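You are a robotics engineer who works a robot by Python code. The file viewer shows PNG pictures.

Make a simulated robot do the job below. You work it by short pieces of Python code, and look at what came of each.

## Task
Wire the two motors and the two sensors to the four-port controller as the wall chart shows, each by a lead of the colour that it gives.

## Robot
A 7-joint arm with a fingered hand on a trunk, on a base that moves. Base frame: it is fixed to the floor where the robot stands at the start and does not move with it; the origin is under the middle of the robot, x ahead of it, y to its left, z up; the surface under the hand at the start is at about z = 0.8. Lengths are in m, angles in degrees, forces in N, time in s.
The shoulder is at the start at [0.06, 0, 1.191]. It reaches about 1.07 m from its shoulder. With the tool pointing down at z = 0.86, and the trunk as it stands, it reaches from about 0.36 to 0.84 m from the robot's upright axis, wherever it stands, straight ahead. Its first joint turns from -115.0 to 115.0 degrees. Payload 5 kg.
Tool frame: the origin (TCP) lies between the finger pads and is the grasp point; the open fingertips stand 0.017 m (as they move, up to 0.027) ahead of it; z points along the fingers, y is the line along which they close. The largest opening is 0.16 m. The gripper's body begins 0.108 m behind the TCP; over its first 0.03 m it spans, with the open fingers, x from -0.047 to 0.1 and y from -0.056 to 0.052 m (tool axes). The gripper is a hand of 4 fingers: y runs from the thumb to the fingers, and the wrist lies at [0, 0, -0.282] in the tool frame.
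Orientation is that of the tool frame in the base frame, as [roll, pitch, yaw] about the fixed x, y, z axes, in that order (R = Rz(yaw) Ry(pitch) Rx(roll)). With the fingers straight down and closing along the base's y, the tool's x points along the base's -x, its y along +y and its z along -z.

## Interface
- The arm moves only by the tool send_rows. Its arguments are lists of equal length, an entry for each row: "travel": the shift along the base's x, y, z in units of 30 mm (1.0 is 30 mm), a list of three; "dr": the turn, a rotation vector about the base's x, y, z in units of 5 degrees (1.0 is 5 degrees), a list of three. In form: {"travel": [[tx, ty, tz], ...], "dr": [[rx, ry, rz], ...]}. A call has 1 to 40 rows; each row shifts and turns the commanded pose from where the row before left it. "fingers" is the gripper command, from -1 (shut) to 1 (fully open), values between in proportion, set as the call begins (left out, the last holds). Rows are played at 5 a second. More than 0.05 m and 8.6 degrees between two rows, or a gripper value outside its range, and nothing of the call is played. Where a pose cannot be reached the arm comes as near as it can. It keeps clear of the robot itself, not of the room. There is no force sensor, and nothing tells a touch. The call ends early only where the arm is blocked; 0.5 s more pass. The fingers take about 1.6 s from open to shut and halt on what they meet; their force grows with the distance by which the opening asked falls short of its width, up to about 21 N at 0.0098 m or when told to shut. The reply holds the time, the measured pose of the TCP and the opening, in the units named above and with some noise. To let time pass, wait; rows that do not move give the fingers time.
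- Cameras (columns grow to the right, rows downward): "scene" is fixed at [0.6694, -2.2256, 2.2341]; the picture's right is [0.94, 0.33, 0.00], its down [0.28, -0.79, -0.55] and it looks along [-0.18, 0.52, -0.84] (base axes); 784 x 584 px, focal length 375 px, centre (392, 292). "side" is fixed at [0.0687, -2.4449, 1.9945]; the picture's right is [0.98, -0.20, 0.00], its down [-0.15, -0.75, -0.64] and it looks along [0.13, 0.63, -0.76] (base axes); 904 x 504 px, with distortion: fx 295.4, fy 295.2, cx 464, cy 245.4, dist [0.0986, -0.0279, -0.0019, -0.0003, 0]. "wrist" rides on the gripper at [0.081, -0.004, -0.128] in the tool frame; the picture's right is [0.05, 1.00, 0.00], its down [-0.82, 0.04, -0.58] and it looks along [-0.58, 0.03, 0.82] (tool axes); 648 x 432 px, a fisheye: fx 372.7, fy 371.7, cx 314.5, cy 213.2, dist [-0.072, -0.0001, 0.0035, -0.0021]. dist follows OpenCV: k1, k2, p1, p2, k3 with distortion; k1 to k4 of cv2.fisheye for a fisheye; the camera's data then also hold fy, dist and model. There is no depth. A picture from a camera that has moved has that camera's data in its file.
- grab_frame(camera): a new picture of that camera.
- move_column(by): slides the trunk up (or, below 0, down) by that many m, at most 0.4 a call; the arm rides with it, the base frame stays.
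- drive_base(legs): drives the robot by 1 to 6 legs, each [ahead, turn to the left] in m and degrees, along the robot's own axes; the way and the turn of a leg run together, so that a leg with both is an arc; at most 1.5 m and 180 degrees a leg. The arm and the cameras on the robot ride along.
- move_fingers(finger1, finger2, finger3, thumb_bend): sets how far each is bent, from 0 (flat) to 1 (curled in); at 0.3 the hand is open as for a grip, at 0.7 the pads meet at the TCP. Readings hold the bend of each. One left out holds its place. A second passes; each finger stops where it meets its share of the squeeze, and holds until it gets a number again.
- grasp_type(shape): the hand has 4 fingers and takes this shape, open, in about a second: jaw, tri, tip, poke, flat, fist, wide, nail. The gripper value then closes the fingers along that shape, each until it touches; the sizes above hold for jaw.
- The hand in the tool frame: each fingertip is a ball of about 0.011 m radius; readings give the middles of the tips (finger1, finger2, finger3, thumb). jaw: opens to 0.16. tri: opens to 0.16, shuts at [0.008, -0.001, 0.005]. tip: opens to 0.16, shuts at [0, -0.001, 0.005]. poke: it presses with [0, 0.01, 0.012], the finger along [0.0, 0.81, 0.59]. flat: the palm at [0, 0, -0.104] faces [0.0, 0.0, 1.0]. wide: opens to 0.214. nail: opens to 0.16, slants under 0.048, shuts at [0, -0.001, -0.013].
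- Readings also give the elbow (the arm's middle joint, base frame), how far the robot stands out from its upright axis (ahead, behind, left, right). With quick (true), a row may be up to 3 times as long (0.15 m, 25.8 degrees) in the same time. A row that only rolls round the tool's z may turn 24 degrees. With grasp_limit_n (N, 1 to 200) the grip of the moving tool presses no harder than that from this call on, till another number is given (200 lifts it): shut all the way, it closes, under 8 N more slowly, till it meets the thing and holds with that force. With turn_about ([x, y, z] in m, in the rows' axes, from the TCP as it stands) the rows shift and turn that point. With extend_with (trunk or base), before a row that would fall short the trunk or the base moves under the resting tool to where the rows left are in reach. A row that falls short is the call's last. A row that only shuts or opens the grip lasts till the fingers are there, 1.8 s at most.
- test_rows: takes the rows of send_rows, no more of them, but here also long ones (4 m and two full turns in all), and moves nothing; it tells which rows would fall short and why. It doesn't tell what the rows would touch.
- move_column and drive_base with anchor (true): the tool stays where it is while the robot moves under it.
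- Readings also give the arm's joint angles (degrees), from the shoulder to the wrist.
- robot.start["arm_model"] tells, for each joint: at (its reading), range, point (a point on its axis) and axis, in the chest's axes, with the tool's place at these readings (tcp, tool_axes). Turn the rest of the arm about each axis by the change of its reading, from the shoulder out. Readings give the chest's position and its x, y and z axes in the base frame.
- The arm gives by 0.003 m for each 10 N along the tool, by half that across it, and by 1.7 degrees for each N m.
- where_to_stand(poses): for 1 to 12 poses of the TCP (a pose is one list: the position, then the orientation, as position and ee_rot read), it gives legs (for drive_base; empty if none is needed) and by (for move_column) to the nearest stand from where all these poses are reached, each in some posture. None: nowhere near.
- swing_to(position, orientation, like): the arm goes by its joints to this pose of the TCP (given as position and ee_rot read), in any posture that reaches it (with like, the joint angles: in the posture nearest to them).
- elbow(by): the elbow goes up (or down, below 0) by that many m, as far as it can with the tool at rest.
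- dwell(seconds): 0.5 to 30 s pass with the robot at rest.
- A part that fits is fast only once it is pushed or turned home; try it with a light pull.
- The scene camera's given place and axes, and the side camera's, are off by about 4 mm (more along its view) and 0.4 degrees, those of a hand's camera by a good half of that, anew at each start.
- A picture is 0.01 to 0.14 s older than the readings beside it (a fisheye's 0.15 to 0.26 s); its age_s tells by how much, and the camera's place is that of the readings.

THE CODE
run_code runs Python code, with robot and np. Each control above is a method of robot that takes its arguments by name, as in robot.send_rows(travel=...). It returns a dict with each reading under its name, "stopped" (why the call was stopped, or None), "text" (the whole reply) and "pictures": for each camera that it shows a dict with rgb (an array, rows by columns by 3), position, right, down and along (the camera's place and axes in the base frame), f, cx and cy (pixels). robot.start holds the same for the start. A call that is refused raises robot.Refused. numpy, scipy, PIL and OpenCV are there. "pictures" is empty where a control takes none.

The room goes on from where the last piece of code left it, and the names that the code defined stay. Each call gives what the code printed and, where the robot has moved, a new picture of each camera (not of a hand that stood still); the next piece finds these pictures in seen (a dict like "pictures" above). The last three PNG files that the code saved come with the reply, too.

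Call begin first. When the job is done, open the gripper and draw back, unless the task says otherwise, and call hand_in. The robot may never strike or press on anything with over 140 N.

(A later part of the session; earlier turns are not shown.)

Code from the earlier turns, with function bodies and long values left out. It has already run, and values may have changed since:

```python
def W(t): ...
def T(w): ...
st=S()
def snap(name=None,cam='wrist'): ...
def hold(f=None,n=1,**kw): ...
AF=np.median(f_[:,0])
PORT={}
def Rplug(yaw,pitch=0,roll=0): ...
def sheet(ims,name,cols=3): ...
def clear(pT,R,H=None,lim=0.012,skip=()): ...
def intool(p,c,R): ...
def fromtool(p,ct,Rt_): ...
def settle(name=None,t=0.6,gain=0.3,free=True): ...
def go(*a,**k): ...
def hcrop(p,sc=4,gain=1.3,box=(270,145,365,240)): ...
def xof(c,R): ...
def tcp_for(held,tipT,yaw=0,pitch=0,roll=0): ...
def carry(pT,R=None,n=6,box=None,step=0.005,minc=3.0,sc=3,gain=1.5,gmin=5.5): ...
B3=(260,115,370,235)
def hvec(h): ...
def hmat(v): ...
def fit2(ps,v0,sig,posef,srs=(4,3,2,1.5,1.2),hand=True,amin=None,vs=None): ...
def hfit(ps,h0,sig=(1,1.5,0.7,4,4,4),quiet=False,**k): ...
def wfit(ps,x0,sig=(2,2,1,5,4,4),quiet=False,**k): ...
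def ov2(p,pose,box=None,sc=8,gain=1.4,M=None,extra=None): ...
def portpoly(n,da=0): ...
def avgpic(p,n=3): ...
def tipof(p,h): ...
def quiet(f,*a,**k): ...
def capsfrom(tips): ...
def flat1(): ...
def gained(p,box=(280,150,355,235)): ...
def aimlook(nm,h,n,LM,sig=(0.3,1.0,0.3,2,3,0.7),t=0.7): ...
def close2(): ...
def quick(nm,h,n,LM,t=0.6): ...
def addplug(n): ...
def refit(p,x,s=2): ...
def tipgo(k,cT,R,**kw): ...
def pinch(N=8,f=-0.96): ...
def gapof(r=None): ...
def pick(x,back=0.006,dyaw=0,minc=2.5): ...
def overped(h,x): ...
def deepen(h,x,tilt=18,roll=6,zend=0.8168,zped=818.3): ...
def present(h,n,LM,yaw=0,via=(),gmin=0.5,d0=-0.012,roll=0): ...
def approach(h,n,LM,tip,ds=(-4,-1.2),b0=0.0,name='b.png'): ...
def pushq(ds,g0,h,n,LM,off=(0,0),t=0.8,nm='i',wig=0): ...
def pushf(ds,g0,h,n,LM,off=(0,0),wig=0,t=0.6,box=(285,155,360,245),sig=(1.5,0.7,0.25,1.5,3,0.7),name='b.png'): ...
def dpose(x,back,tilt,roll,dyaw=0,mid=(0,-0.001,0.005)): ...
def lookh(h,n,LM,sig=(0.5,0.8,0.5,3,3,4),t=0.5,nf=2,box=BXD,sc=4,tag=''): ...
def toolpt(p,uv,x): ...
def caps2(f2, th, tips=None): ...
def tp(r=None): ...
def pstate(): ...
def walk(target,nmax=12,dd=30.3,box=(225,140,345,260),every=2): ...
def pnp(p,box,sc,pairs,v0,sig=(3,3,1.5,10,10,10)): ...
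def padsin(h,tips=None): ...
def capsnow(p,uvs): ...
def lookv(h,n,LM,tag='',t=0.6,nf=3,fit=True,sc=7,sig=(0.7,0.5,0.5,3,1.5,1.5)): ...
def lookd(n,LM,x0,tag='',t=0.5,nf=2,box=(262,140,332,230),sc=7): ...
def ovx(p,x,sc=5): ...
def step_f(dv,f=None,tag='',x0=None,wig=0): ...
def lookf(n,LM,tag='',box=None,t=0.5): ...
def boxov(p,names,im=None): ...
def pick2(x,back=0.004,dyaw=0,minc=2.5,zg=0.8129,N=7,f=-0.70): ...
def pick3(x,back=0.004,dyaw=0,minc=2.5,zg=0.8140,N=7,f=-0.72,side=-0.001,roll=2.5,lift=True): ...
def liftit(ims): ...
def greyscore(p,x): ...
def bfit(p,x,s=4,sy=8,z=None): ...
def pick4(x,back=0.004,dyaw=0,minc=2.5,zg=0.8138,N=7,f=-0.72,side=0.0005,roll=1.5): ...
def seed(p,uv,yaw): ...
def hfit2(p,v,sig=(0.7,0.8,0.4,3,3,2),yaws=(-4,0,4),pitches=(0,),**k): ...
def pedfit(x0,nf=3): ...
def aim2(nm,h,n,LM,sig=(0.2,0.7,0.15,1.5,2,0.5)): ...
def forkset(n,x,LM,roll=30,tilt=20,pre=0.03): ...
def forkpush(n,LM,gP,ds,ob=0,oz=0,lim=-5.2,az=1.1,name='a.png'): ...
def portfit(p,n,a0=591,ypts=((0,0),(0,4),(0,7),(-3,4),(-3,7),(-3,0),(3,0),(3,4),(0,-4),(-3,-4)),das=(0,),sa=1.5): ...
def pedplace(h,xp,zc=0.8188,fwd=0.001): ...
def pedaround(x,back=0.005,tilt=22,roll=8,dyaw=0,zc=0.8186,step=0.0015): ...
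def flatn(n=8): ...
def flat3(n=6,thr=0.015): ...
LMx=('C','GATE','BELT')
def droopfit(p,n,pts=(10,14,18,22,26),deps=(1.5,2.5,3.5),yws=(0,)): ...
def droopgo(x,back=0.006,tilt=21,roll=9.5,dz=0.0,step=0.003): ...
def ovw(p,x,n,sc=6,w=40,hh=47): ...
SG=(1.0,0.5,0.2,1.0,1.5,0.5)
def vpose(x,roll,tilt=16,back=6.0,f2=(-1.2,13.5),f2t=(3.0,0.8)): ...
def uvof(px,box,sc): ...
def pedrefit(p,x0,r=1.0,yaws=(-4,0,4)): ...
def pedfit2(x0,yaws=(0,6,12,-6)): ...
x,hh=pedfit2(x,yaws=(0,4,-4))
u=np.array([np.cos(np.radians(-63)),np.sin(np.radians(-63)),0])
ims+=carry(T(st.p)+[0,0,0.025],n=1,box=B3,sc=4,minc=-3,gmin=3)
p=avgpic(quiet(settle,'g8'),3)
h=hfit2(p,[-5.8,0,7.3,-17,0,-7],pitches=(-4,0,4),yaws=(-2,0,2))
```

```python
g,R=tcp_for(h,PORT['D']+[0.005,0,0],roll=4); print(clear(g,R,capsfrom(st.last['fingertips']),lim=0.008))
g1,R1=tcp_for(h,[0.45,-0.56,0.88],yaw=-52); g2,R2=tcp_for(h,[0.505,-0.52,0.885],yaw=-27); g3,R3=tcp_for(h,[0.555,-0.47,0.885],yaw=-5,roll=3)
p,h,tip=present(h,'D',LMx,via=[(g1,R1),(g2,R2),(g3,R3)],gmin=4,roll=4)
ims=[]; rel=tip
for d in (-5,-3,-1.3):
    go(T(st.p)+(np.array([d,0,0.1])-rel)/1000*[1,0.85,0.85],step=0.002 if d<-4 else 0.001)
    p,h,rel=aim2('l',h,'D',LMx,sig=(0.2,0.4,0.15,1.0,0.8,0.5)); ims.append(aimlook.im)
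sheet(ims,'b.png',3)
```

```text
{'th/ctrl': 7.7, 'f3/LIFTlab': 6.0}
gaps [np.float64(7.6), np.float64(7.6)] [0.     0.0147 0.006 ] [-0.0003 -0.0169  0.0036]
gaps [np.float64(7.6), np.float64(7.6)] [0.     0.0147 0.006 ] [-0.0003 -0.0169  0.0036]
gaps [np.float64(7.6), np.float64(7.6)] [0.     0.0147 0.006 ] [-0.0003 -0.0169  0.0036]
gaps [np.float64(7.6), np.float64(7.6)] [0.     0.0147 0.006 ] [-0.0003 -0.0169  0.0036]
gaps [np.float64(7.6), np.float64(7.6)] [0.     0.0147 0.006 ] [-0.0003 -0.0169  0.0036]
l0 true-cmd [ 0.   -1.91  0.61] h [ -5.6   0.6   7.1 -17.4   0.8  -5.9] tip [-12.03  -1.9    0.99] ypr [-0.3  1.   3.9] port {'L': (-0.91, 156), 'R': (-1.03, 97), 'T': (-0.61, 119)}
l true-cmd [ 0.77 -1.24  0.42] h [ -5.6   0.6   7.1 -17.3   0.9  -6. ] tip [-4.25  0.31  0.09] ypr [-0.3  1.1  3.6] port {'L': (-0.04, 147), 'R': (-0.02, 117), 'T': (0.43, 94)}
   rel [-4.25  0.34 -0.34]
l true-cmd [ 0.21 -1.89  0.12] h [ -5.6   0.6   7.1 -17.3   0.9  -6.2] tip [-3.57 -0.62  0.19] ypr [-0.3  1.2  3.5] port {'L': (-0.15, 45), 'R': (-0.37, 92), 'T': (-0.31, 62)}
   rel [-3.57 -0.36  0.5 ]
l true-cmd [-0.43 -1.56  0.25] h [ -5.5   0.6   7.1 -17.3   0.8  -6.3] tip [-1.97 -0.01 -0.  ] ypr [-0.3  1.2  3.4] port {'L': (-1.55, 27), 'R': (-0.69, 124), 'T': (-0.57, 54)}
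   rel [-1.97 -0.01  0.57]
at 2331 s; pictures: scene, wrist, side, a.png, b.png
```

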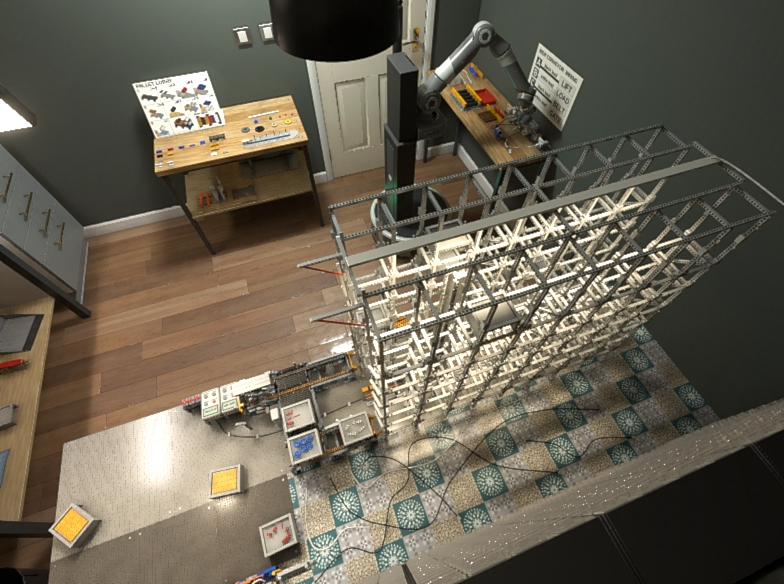

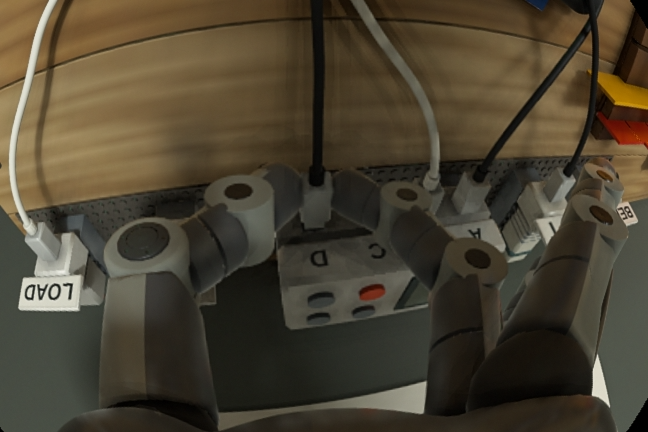

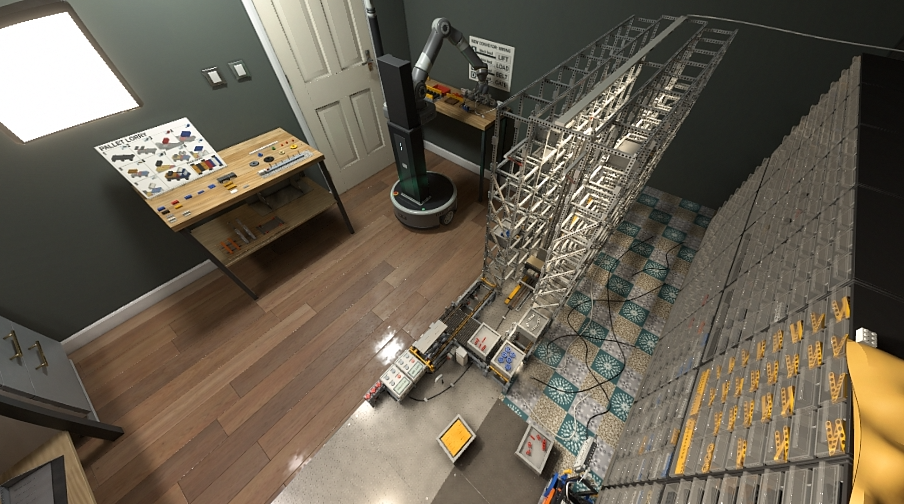

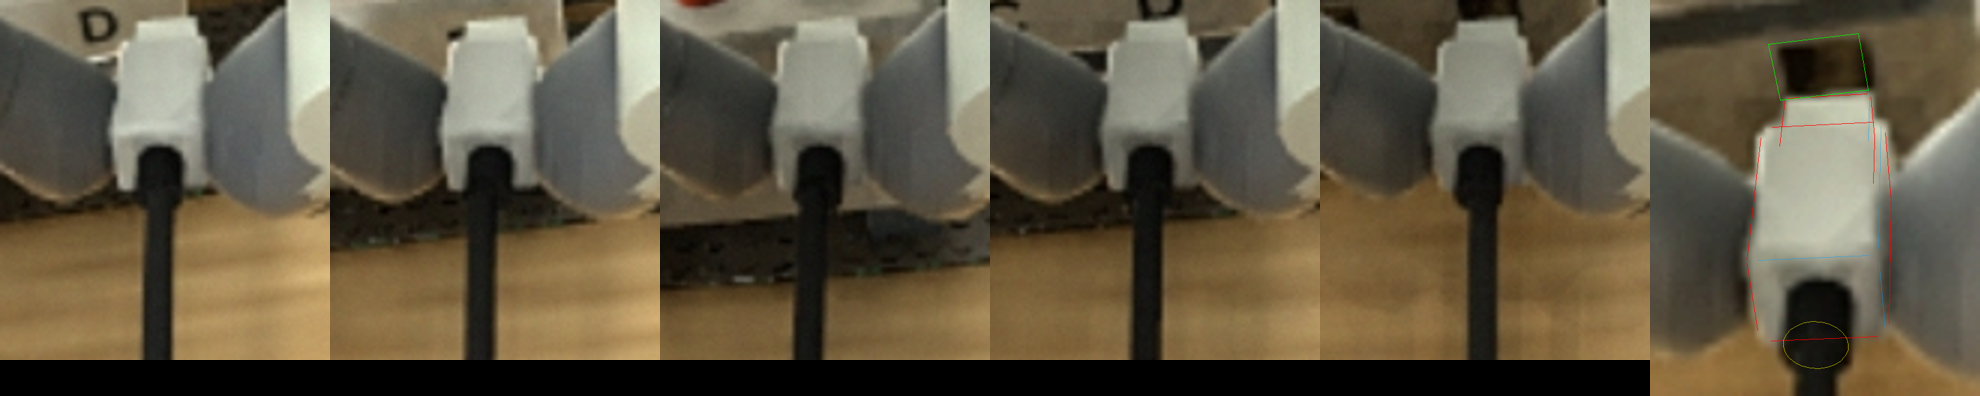

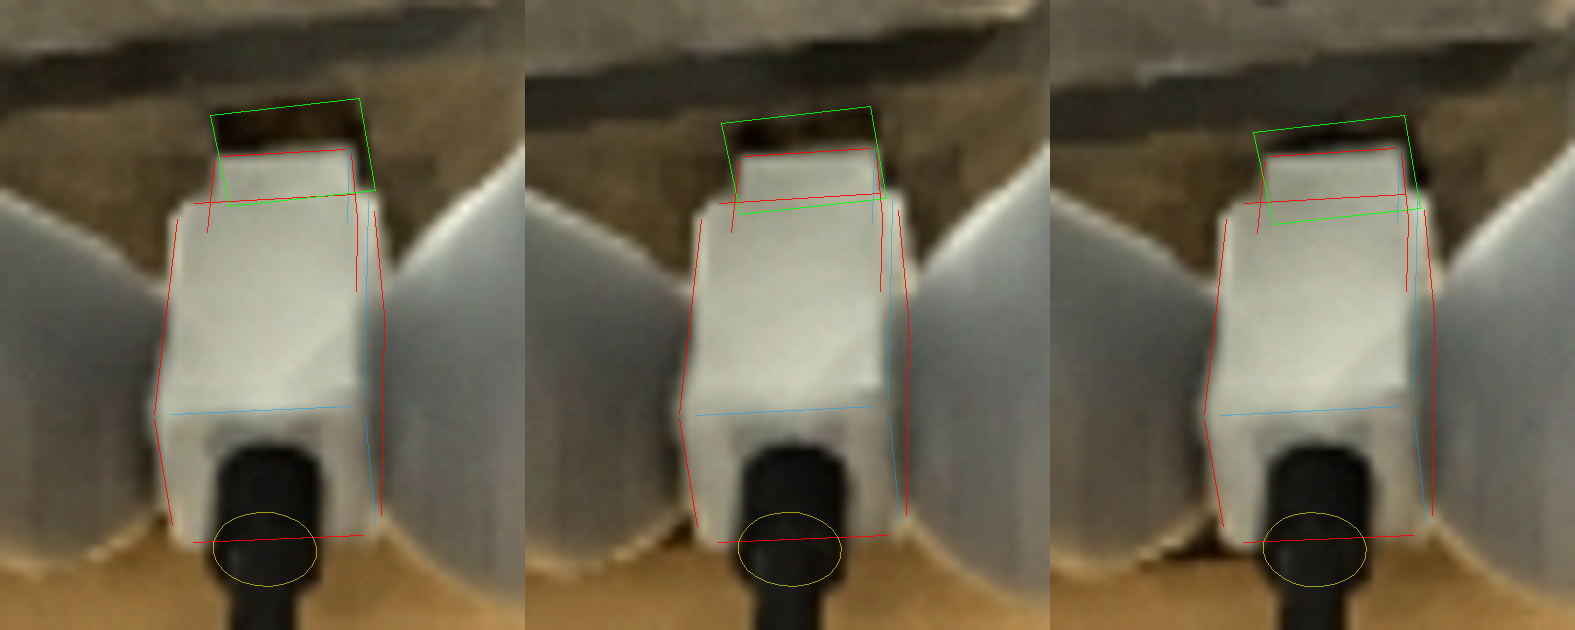

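```python
st.p=st.p+W(np.array([0.1,-1.6,0.3])/1000); g0=T(st.p).copy()
h2=pushf([2.2,4.0,5.3],g0,h,'D',LMx,off=(-0.4,-0.2),box=(275,155,360,250),sig=SG,name='a.png')
h2=pushf([6.2,7.0,7.7,8.4],g0,h,'D',LMx,off=(-0.4,-0.1),wig=1.0,box=(275,155,360,250),sig=SG)
```

```text
2.2 give [0.5 0.2 0.6] tip(h) [ 1.3 -0.2  0.4] tip(fit) [ 1.3 -0.2  0.5] ypr [-0.3  1.3  3.4] h [-5.5  0.6  7. ] gap 7.6
4.0 give [ 0.4  0.2 -0.3] tip(h) [ 2.9 -0.2 -0.4] tip(fit) [ 3.   0.  -0.4] ypr [0.1 1.  3.5] h [-5.6  0.7  7.1] gap 7.6
5.3 give [-1.   0.8 -0.2] tip(h) [ 2.8  0.4 -0.4] tip(fit) [ 2.8  0.6 -0.4] ypr [-0.1  1.1  3.5] h [-5.5  0.7  7.1] gap 7.6
6.2 give [-0.5 -0.1 -0.2] tip(h) [ 4.3 -0.5 -0.3] tip(fit) [ 4.3 -0.4  0. ] ypr [-0.6  1.7  3.3] h [-5.6  0.7  7. ] gap 7.6
7.0 give [-0.  -0.1 -0.4] tip(h) [ 5.5 -0.5 -0.5] tip(fit) [ 5.4 -0.6 -0.2] ypr [-0.9  1.9  3.4] h [-5.5  0.6  7. ] gap 7.6
7.7 give [-0.3  0.8 -0.3] tip(h) [ 5.9  0.4 -0.4] tip(fit) [ 5.6  0.3 -0.4] ypr [-0.7  1.4  3.4] h [-5.2  0.6  7. ] gap 8.1
8.4 give [-0.7  1.1 -0.5] tip(h) [ 6.2  0.7 -0.7] tip(fit) [ 5.4  0.4 -1. ] ypr [-1.3  0.9  3.6] h [-4.7  0.5  7.1] gap 6.6
at 2345 s; pictures: scene, wrist, side, a.png, b.png
```

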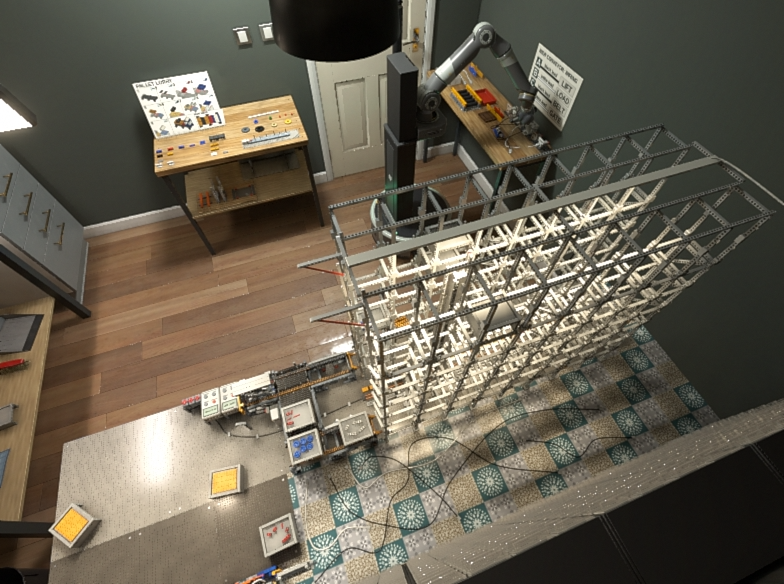

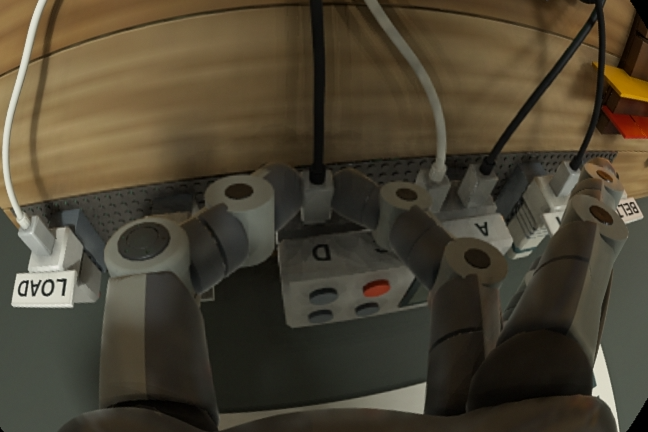

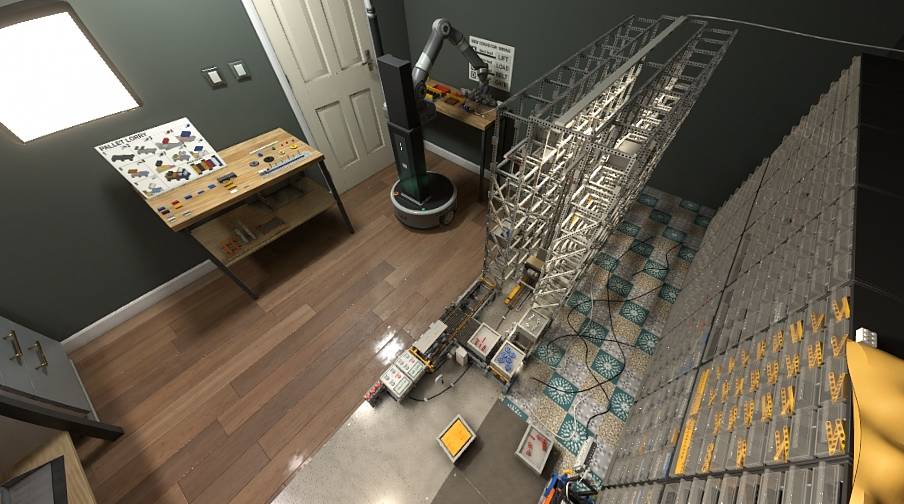

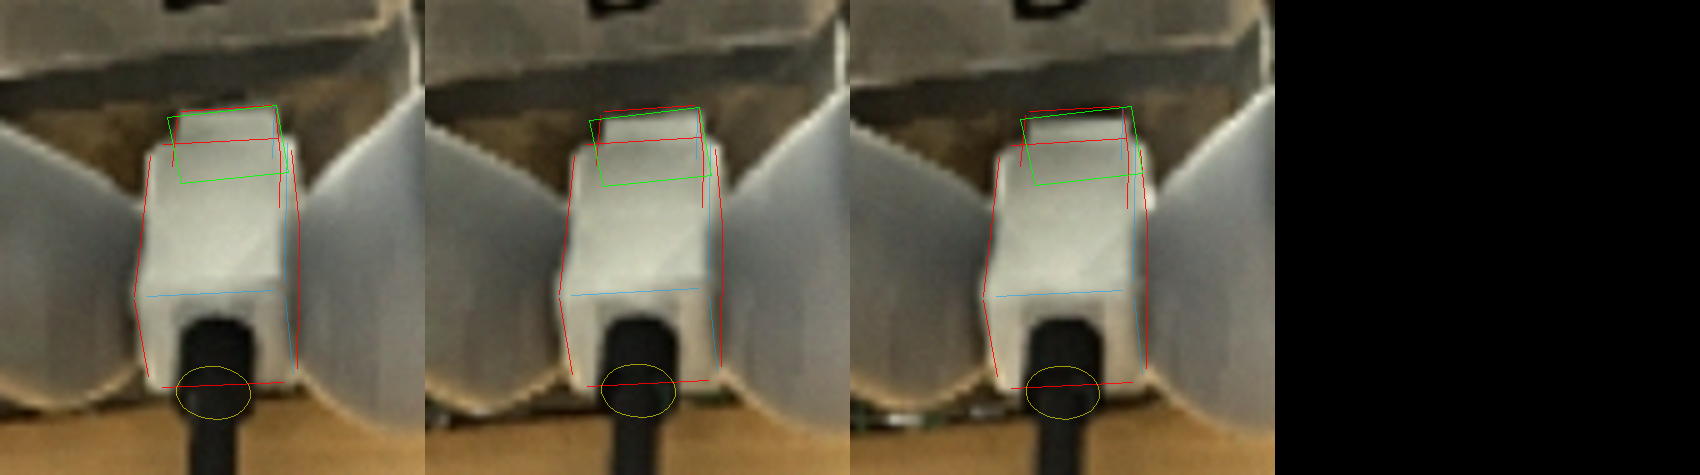

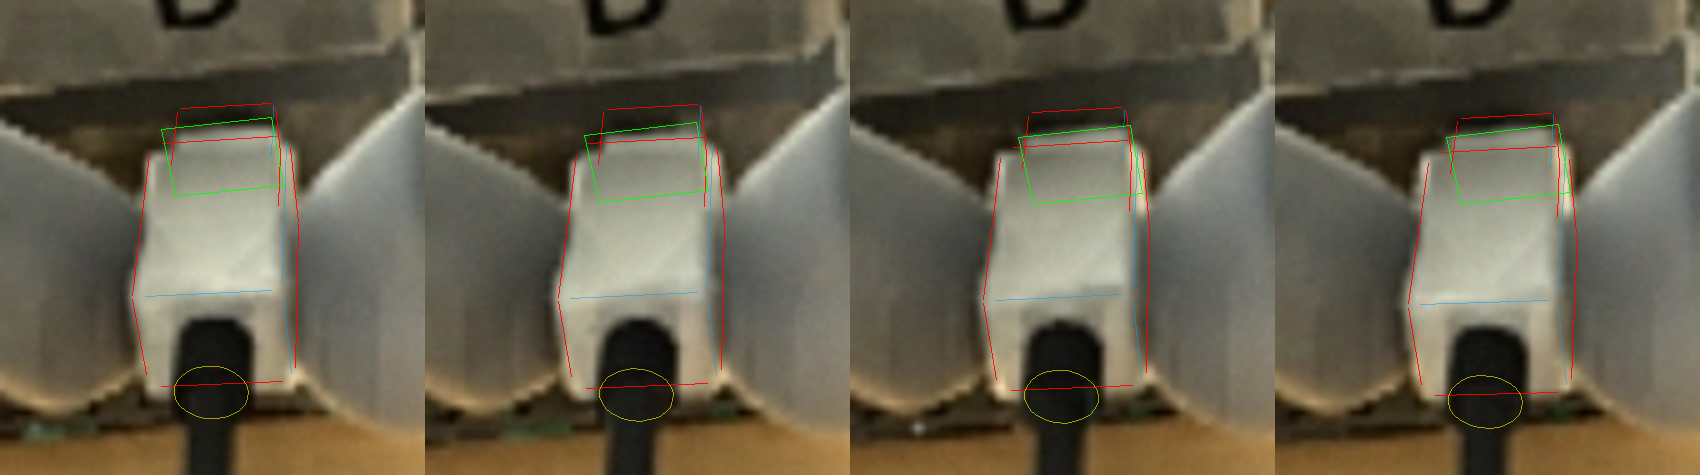

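```python
st.last=robot.move_fingers(finger2=0.705,thumb_bend=0.70); print(tp())
h2=pushf([8.4,9.0,9.6],g0,h2,'D',LMx,off=(-0.6,0.1),wig=1.2,box=(275,155,360,250),sig=SG); print(tp())
```

```text
f2 [15.8  8.1] th [-15.6   4.8] dist 31.6 ang 6.0 bend [0.0, 0.67, 0.0, 0.69]
8.4 give [ 0.3 -0.5  0.1] tip(h) [ 6.4 -1.6 -0. ] tip(fit) [ 6.  -1.4 -0. ] ypr [-1.6  1.3  3.5] h [-4.3  0.7  7.1] gap 6.0
9.0 give [ 0.  -0.4  0. ] tip(h) [ 6.8 -1.4 -0.2] tip(fit) [ 6.4 -1.2 -0.1] ypr [-1.   1.6  3.5] h [-4.3  0.5  7.1] gap 5.7
9.6 give [ 0.4 -1.  -0.1] tip(h) [ 7.7 -1.9 -0.3] tip(fit) [ 7.2 -1.7 -0.4] ypr [-0.   1.4  3.5] h [-4.1  0.2  7.1] gap 5.7
f2 [17.9  9.1] th [-11.8   4. ] dist 30.1 ang 9.7 bend [0.0, 0.66, 0.0, 0.7]
at 2355 s; pictures: scene, wrist, side, b.png
```

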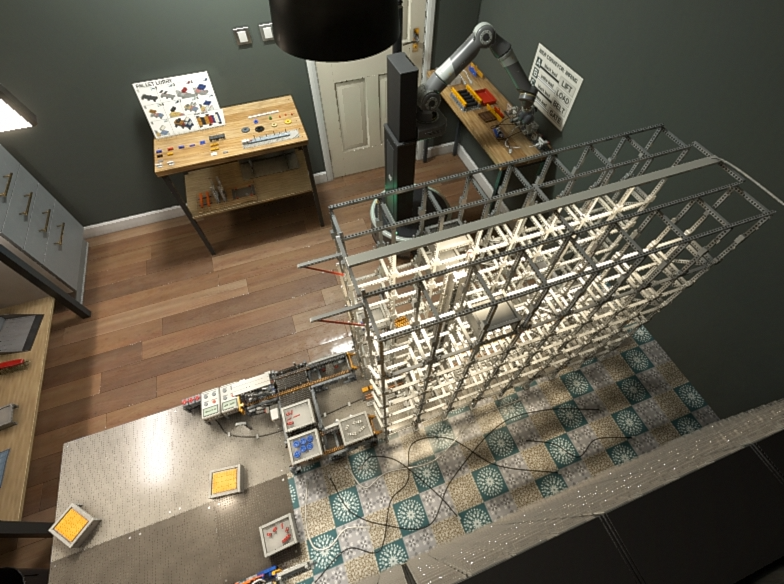

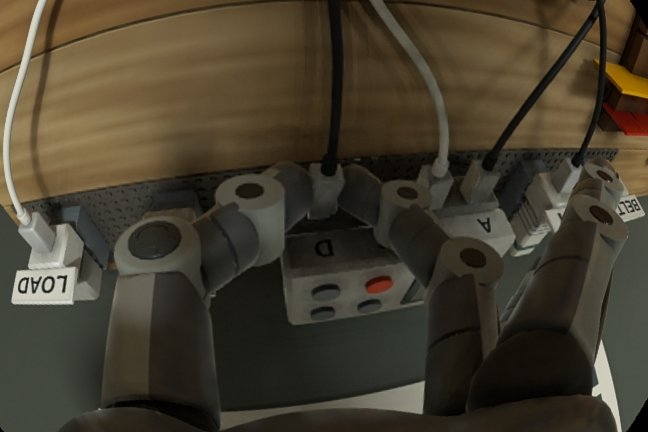

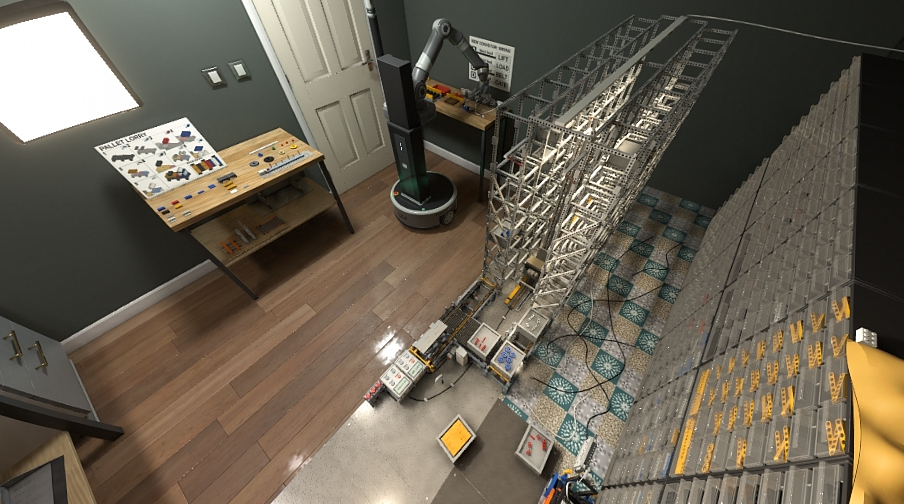

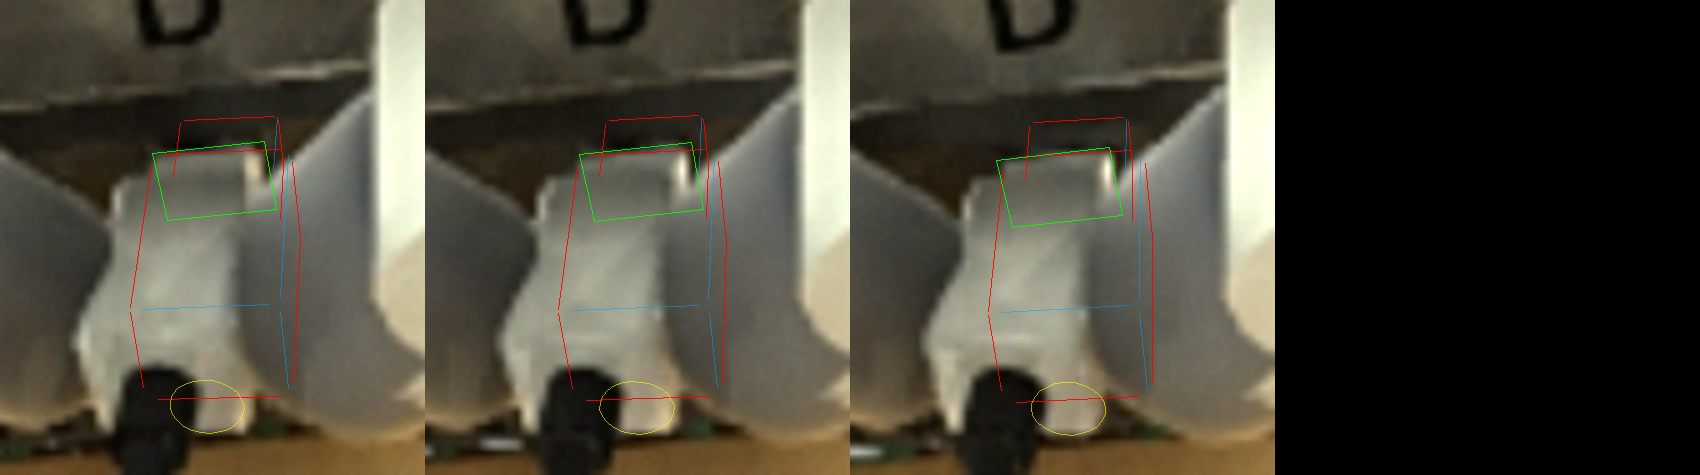

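```python
p=avgpic(quiet(settle,'r',gain=0),3); q=gained(p); res=[]
for xx in (-1,-2.2):
  for yw in (-4,-8):
    for pt in (-15,-19):
        hh=hfit([q],hmat([xx,3.3,7.3,pt,yw,-8]),sig=(1,0.8,0.4,2.5,2.5,2),amin=AF-0.001,srs=(3,2,1.5,1.2),quiet=True); res.append((fit2.n/(fit2.med+0.15),hh))
res.sort(key=lambda r:-r[0])
for s,hh in res[:3]: print(round(s),np.round(hvec(hh),1),np.round(xof(*fromtool(p,*hh)),1),np.round((tipof(p,hh)-PORT['D'])*1000,1),*padsin(hh))
sheet([ov2(q,fromtool(p,*hh),box=(280,150,365,245),sc=6,gain=1.0,extra=[portpoly('D')]) for s,hh in res[:3]],'b.png',3)
```

```text
82 [ -1.1   4.2   7.2 -14.7  -4.7  -7.1] [ 591.6 -450.5  835.8   -6.1    2.7    2.9] [ 4.1  0.9 -0.3] [-2.1 13.8 -0.5] [ -0.6 -16.3   0.8]
78 [ -1.2   4.1   7.3 -13.7  -4.5  -7.6] [ 591.7 -450.6  835.7   -6.1    3.7    2.5] [ 4.2  0.8 -0. ] [-2.2 13.9 -0.3] [ -0.7 -16.2   0.7]
77 [ -1.2   4.    7.3 -13.7  -4.9  -7.8] [ 591.7 -450.7  835.7   -6.5    3.7    2.4] [ 4.2  0.6 -0. ] [-2.3 13.9 -0.3] [ -0.6 -16.2   0.7]
at 2356 s; pictures: scene, wrist, side, b.png
```

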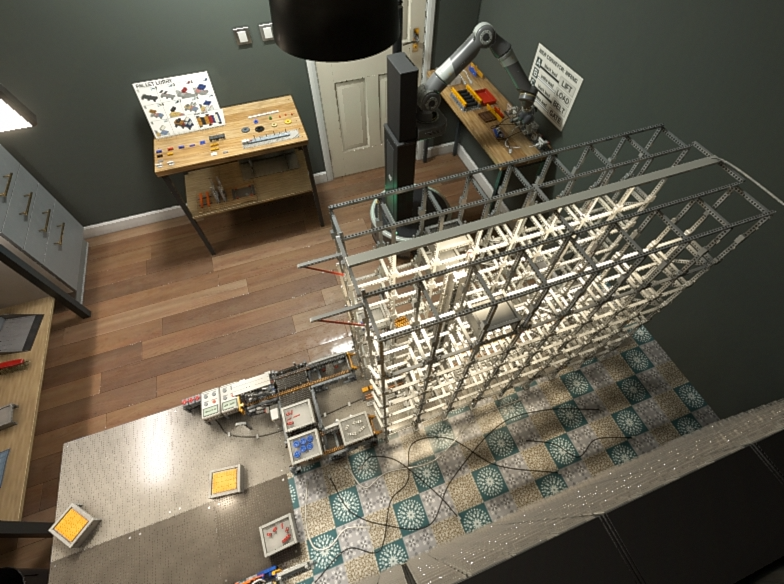

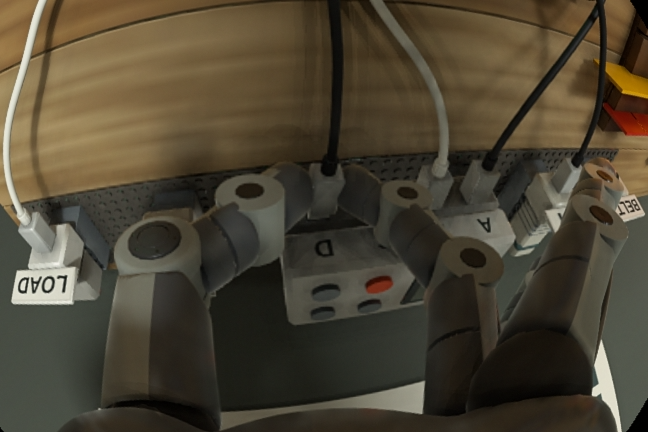

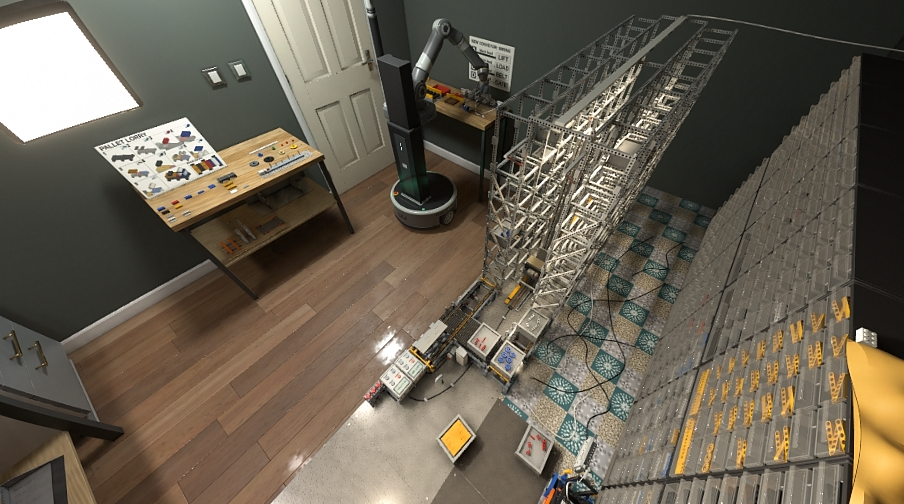

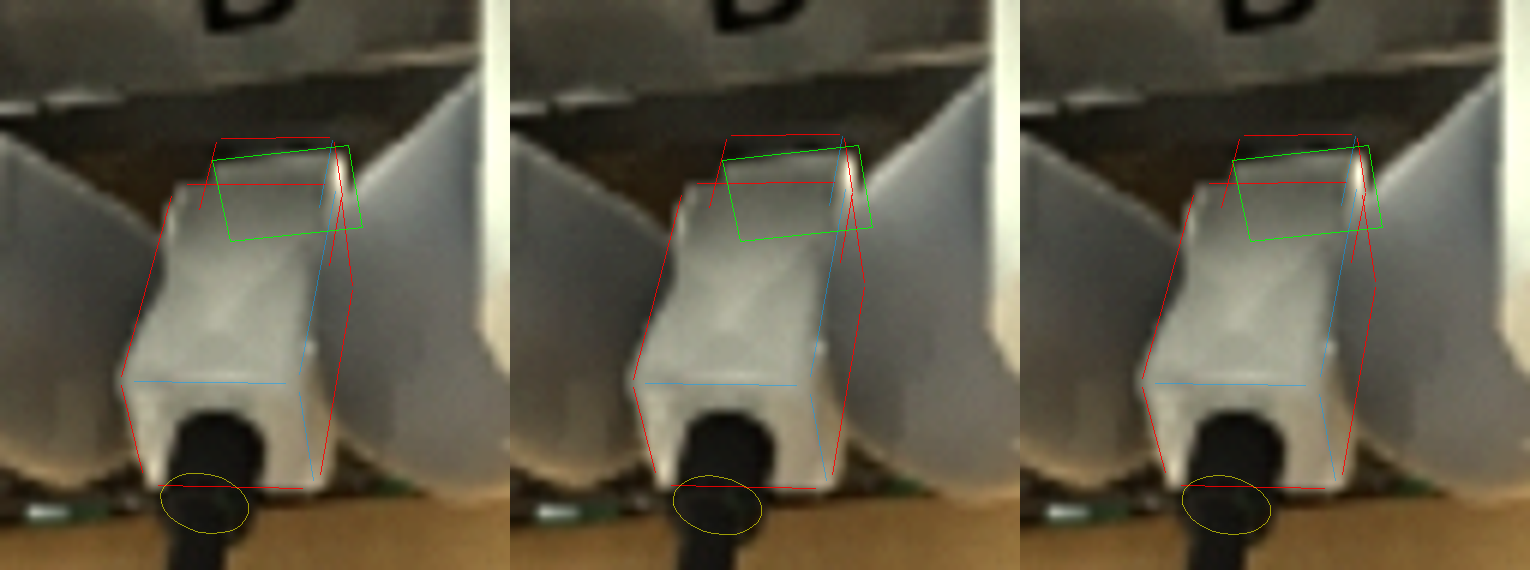

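```python
h2=res[0][1]
h2=pushf([9.6,10.3,11.0],g0,h2,'D',LMx,off=(-2.8,0.9),wig=1.2,box=(280,155,365,250),sig=(1.2,0.7,0.2,1.5,2.5,0.7)); print(tp())
```

```text
9.6 give [ 0.  -0.3 -0.3] tip(h) [ 3.9 -1.2  0.3] tip(fit) [3.9 0.1 0.4] ypr [-4.1  2.6  2.6] h [-1.1  4.8  7.1] gap 5.7
10.3 give [-0.1 -0.6 -0.3] tip(h) [ 4.5 -1.5  0.3] tip(fit) [ 4.6 -0.3  0.5] ypr [-4.5  2.8  2.8] h [-1.1  4.8  7.2] gap 5.7
11.0 give [-0.7 -0.8 -0.6] tip(h) [ 4.6 -1.6  0. ] tip(fit) [ 4.4 -0.2 -0.1] ypr [-4.3  2.1  2.7] h [-0.7  5.   7.2] gap 5.7
f2 [17.9  9.1] th [-11.8   4. ] dist 30.1 ang 9.7 bend [0.0, 0.65, 0.0, 0.7]
at 2365 s; pictures: scene, wrist, side, b.png
```

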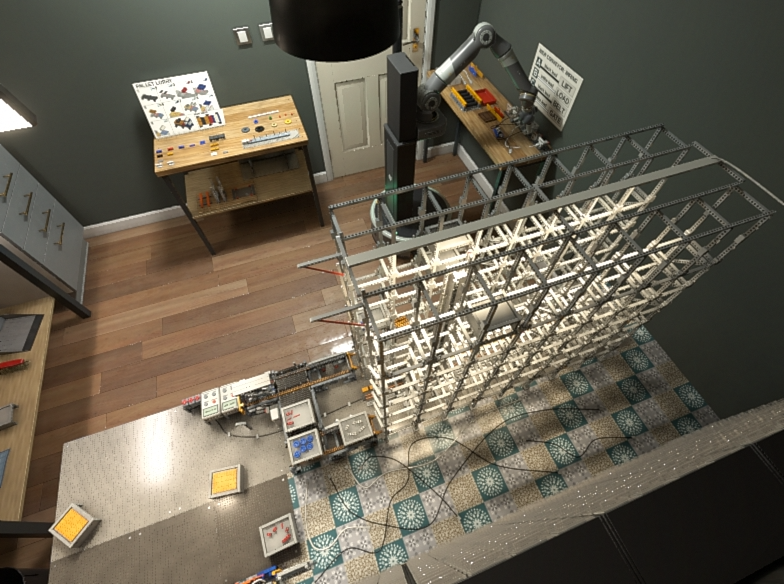

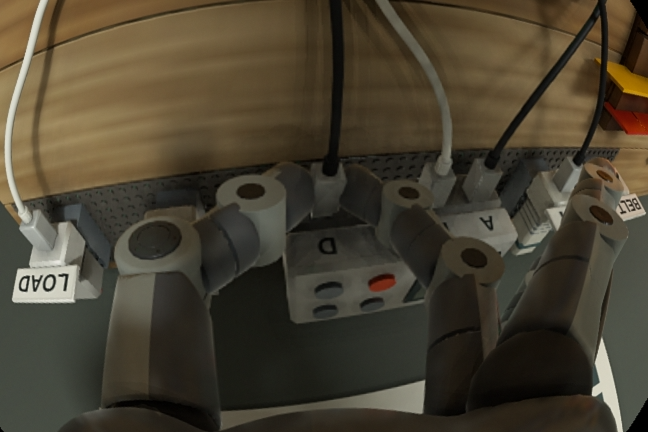

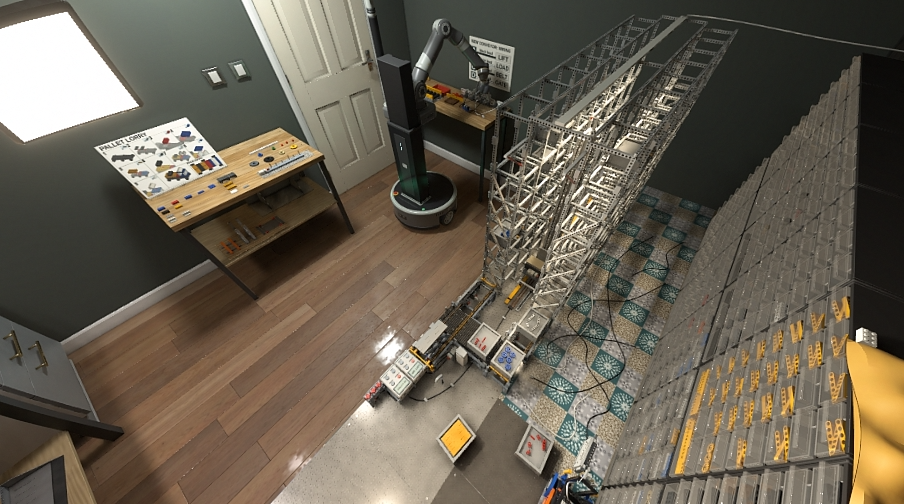

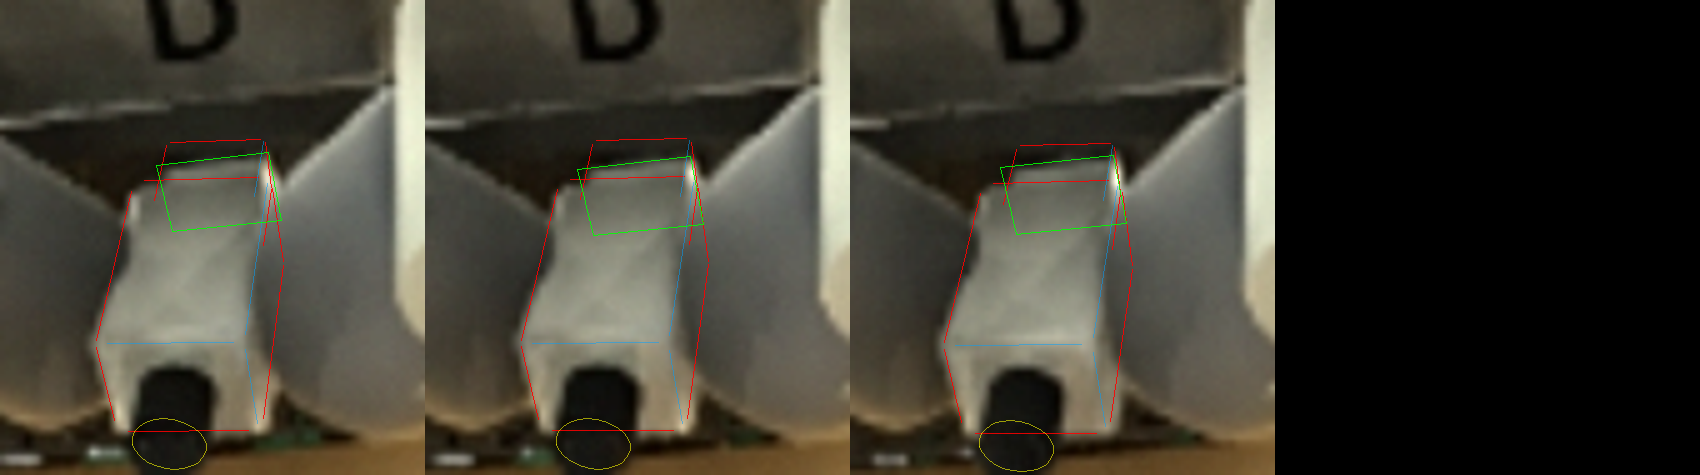

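```python
h2=pushf([11.4,12.0,12.6],g0,h2,'D',LMx,off=(-4.3,1.2),wig=1.2,box=(280,155,365,250),sig=(1.2,0.7,0.2,1.5,2.5,0.7)); print(tp())
```

```text
11.4 give [-0.3  0.7 -0.2] tip(h) [ 5.1 -0.3  0.5] tip(fit) [5.2 0.4 0.7] ypr [-4.1  2.2  2.6] h [-0.8  5.6  7.1] gap 6.3
12.0 give [-1.3 -0.3 -1. ] tip(h) [ 4.7 -1.2 -0.3] tip(fit) [ 4.  -0.1 -0.7] ypr [-2.9  1.1  2.7] h [-0.   5.6  7.1] gap 6.3
12.6 give [-1.  -0.7 -0.7] tip(h) [ 5.6 -1.6 -0. ] tip(fit) [ 4.8 -0.3 -0.3] ypr [-3.   1.5  2.6] h [0.1 5.8 7.1] gap 6.3
f2 [19.1  8.6] th [-11.2   4. ] dist 30.6 ang 8.6 bend [0.0, 0.65, 0.0, 0.71]
at 2373 s; pictures: scene, wrist, side, b.png
```

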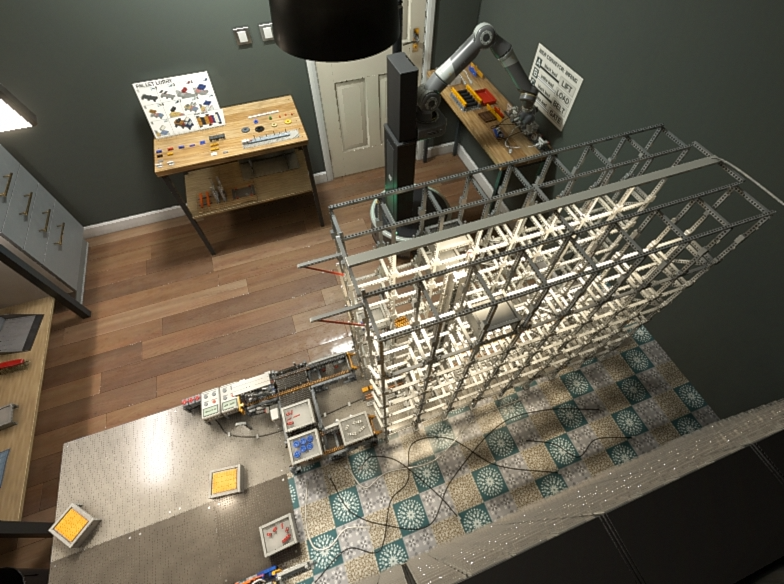

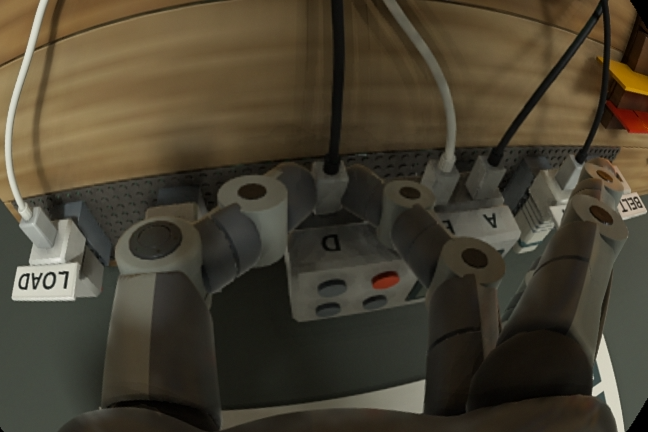

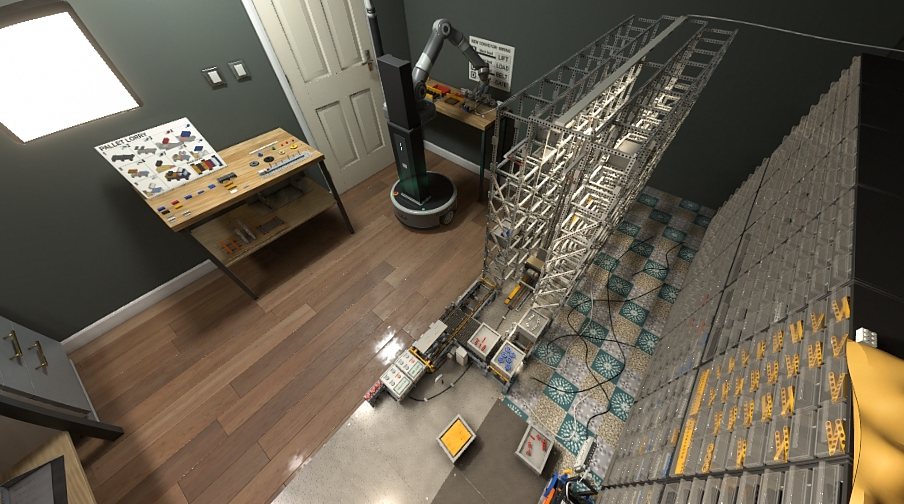

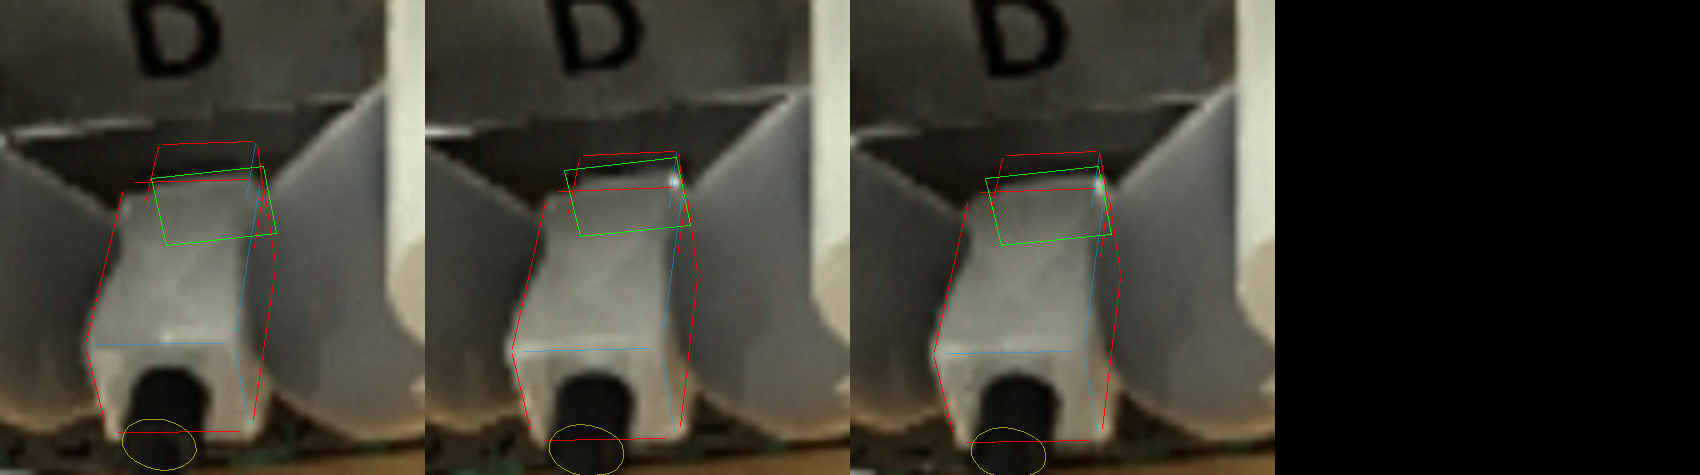

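```python
SG2=(1.2,0.7,0.2,1.5,2.5,0.7)
h2=pushf([13.2],g0,h2,'D',LMx,off=(-5.0,1.3),wig=1.2,box=(280,155,365,250),sig=SG2,name='a.png')
h3=pushf([11.8,10.6,9.6,11.2],g0,h2,'D',LMx,off=(-4.8,1.1),box=(280,155,365,250),sig=SG2); print(tp())
```

```text
13.2 give [-1.2  0.   0.2] tip(h) [ 5.3 -0.3  0.8] tip(fit) [5.3 0.1 0.6] ypr [-2.1  0.7  2.3] h [0.1 6.  7.1] gap 6.6
11.8 give [-0.  -0.1  0.4] tip(h) [5.1 0.2 0.5] tip(fit) [5.4 0.3 0.6] ypr [-1.9  0.4  2.2] h [-0.2  6.   7. ] gap 6.6
10.6 give [ 0.5  0.8 -0.3] tip(h) [ 4.4  1.  -0.1] tip(fit) [ 4.8  0.8 -0.1] ypr [-2.5  0.3  2.3] h [-0.3  5.8  7. ] gap 6.6
9.6 give [ 1.2  0.4 -0.2] tip(h) [4.1 0.6 0. ] tip(fit) [ 4.4  0.6 -0.2] ypr [-2.  -0.1  2.3] h [-0.2  5.9  7.1] gap 6.6
11.2 give [-0.3  1.4  0.8] tip(h) [4.2 1.6 1. ] tip(fit) [4.5 1.2 0.7] ypr [-3.  -0.3  2.3] h [-0.2  5.8  7.1] gap 6.6
f2 [19.1  8.6] th [-11.5   2.7] dist 31.2 ang 10.9 bend [0.0, 0.65, 0.0, 0.71]
at 2380 s; pictures: scene, wrist, side, a.png, b.png
```

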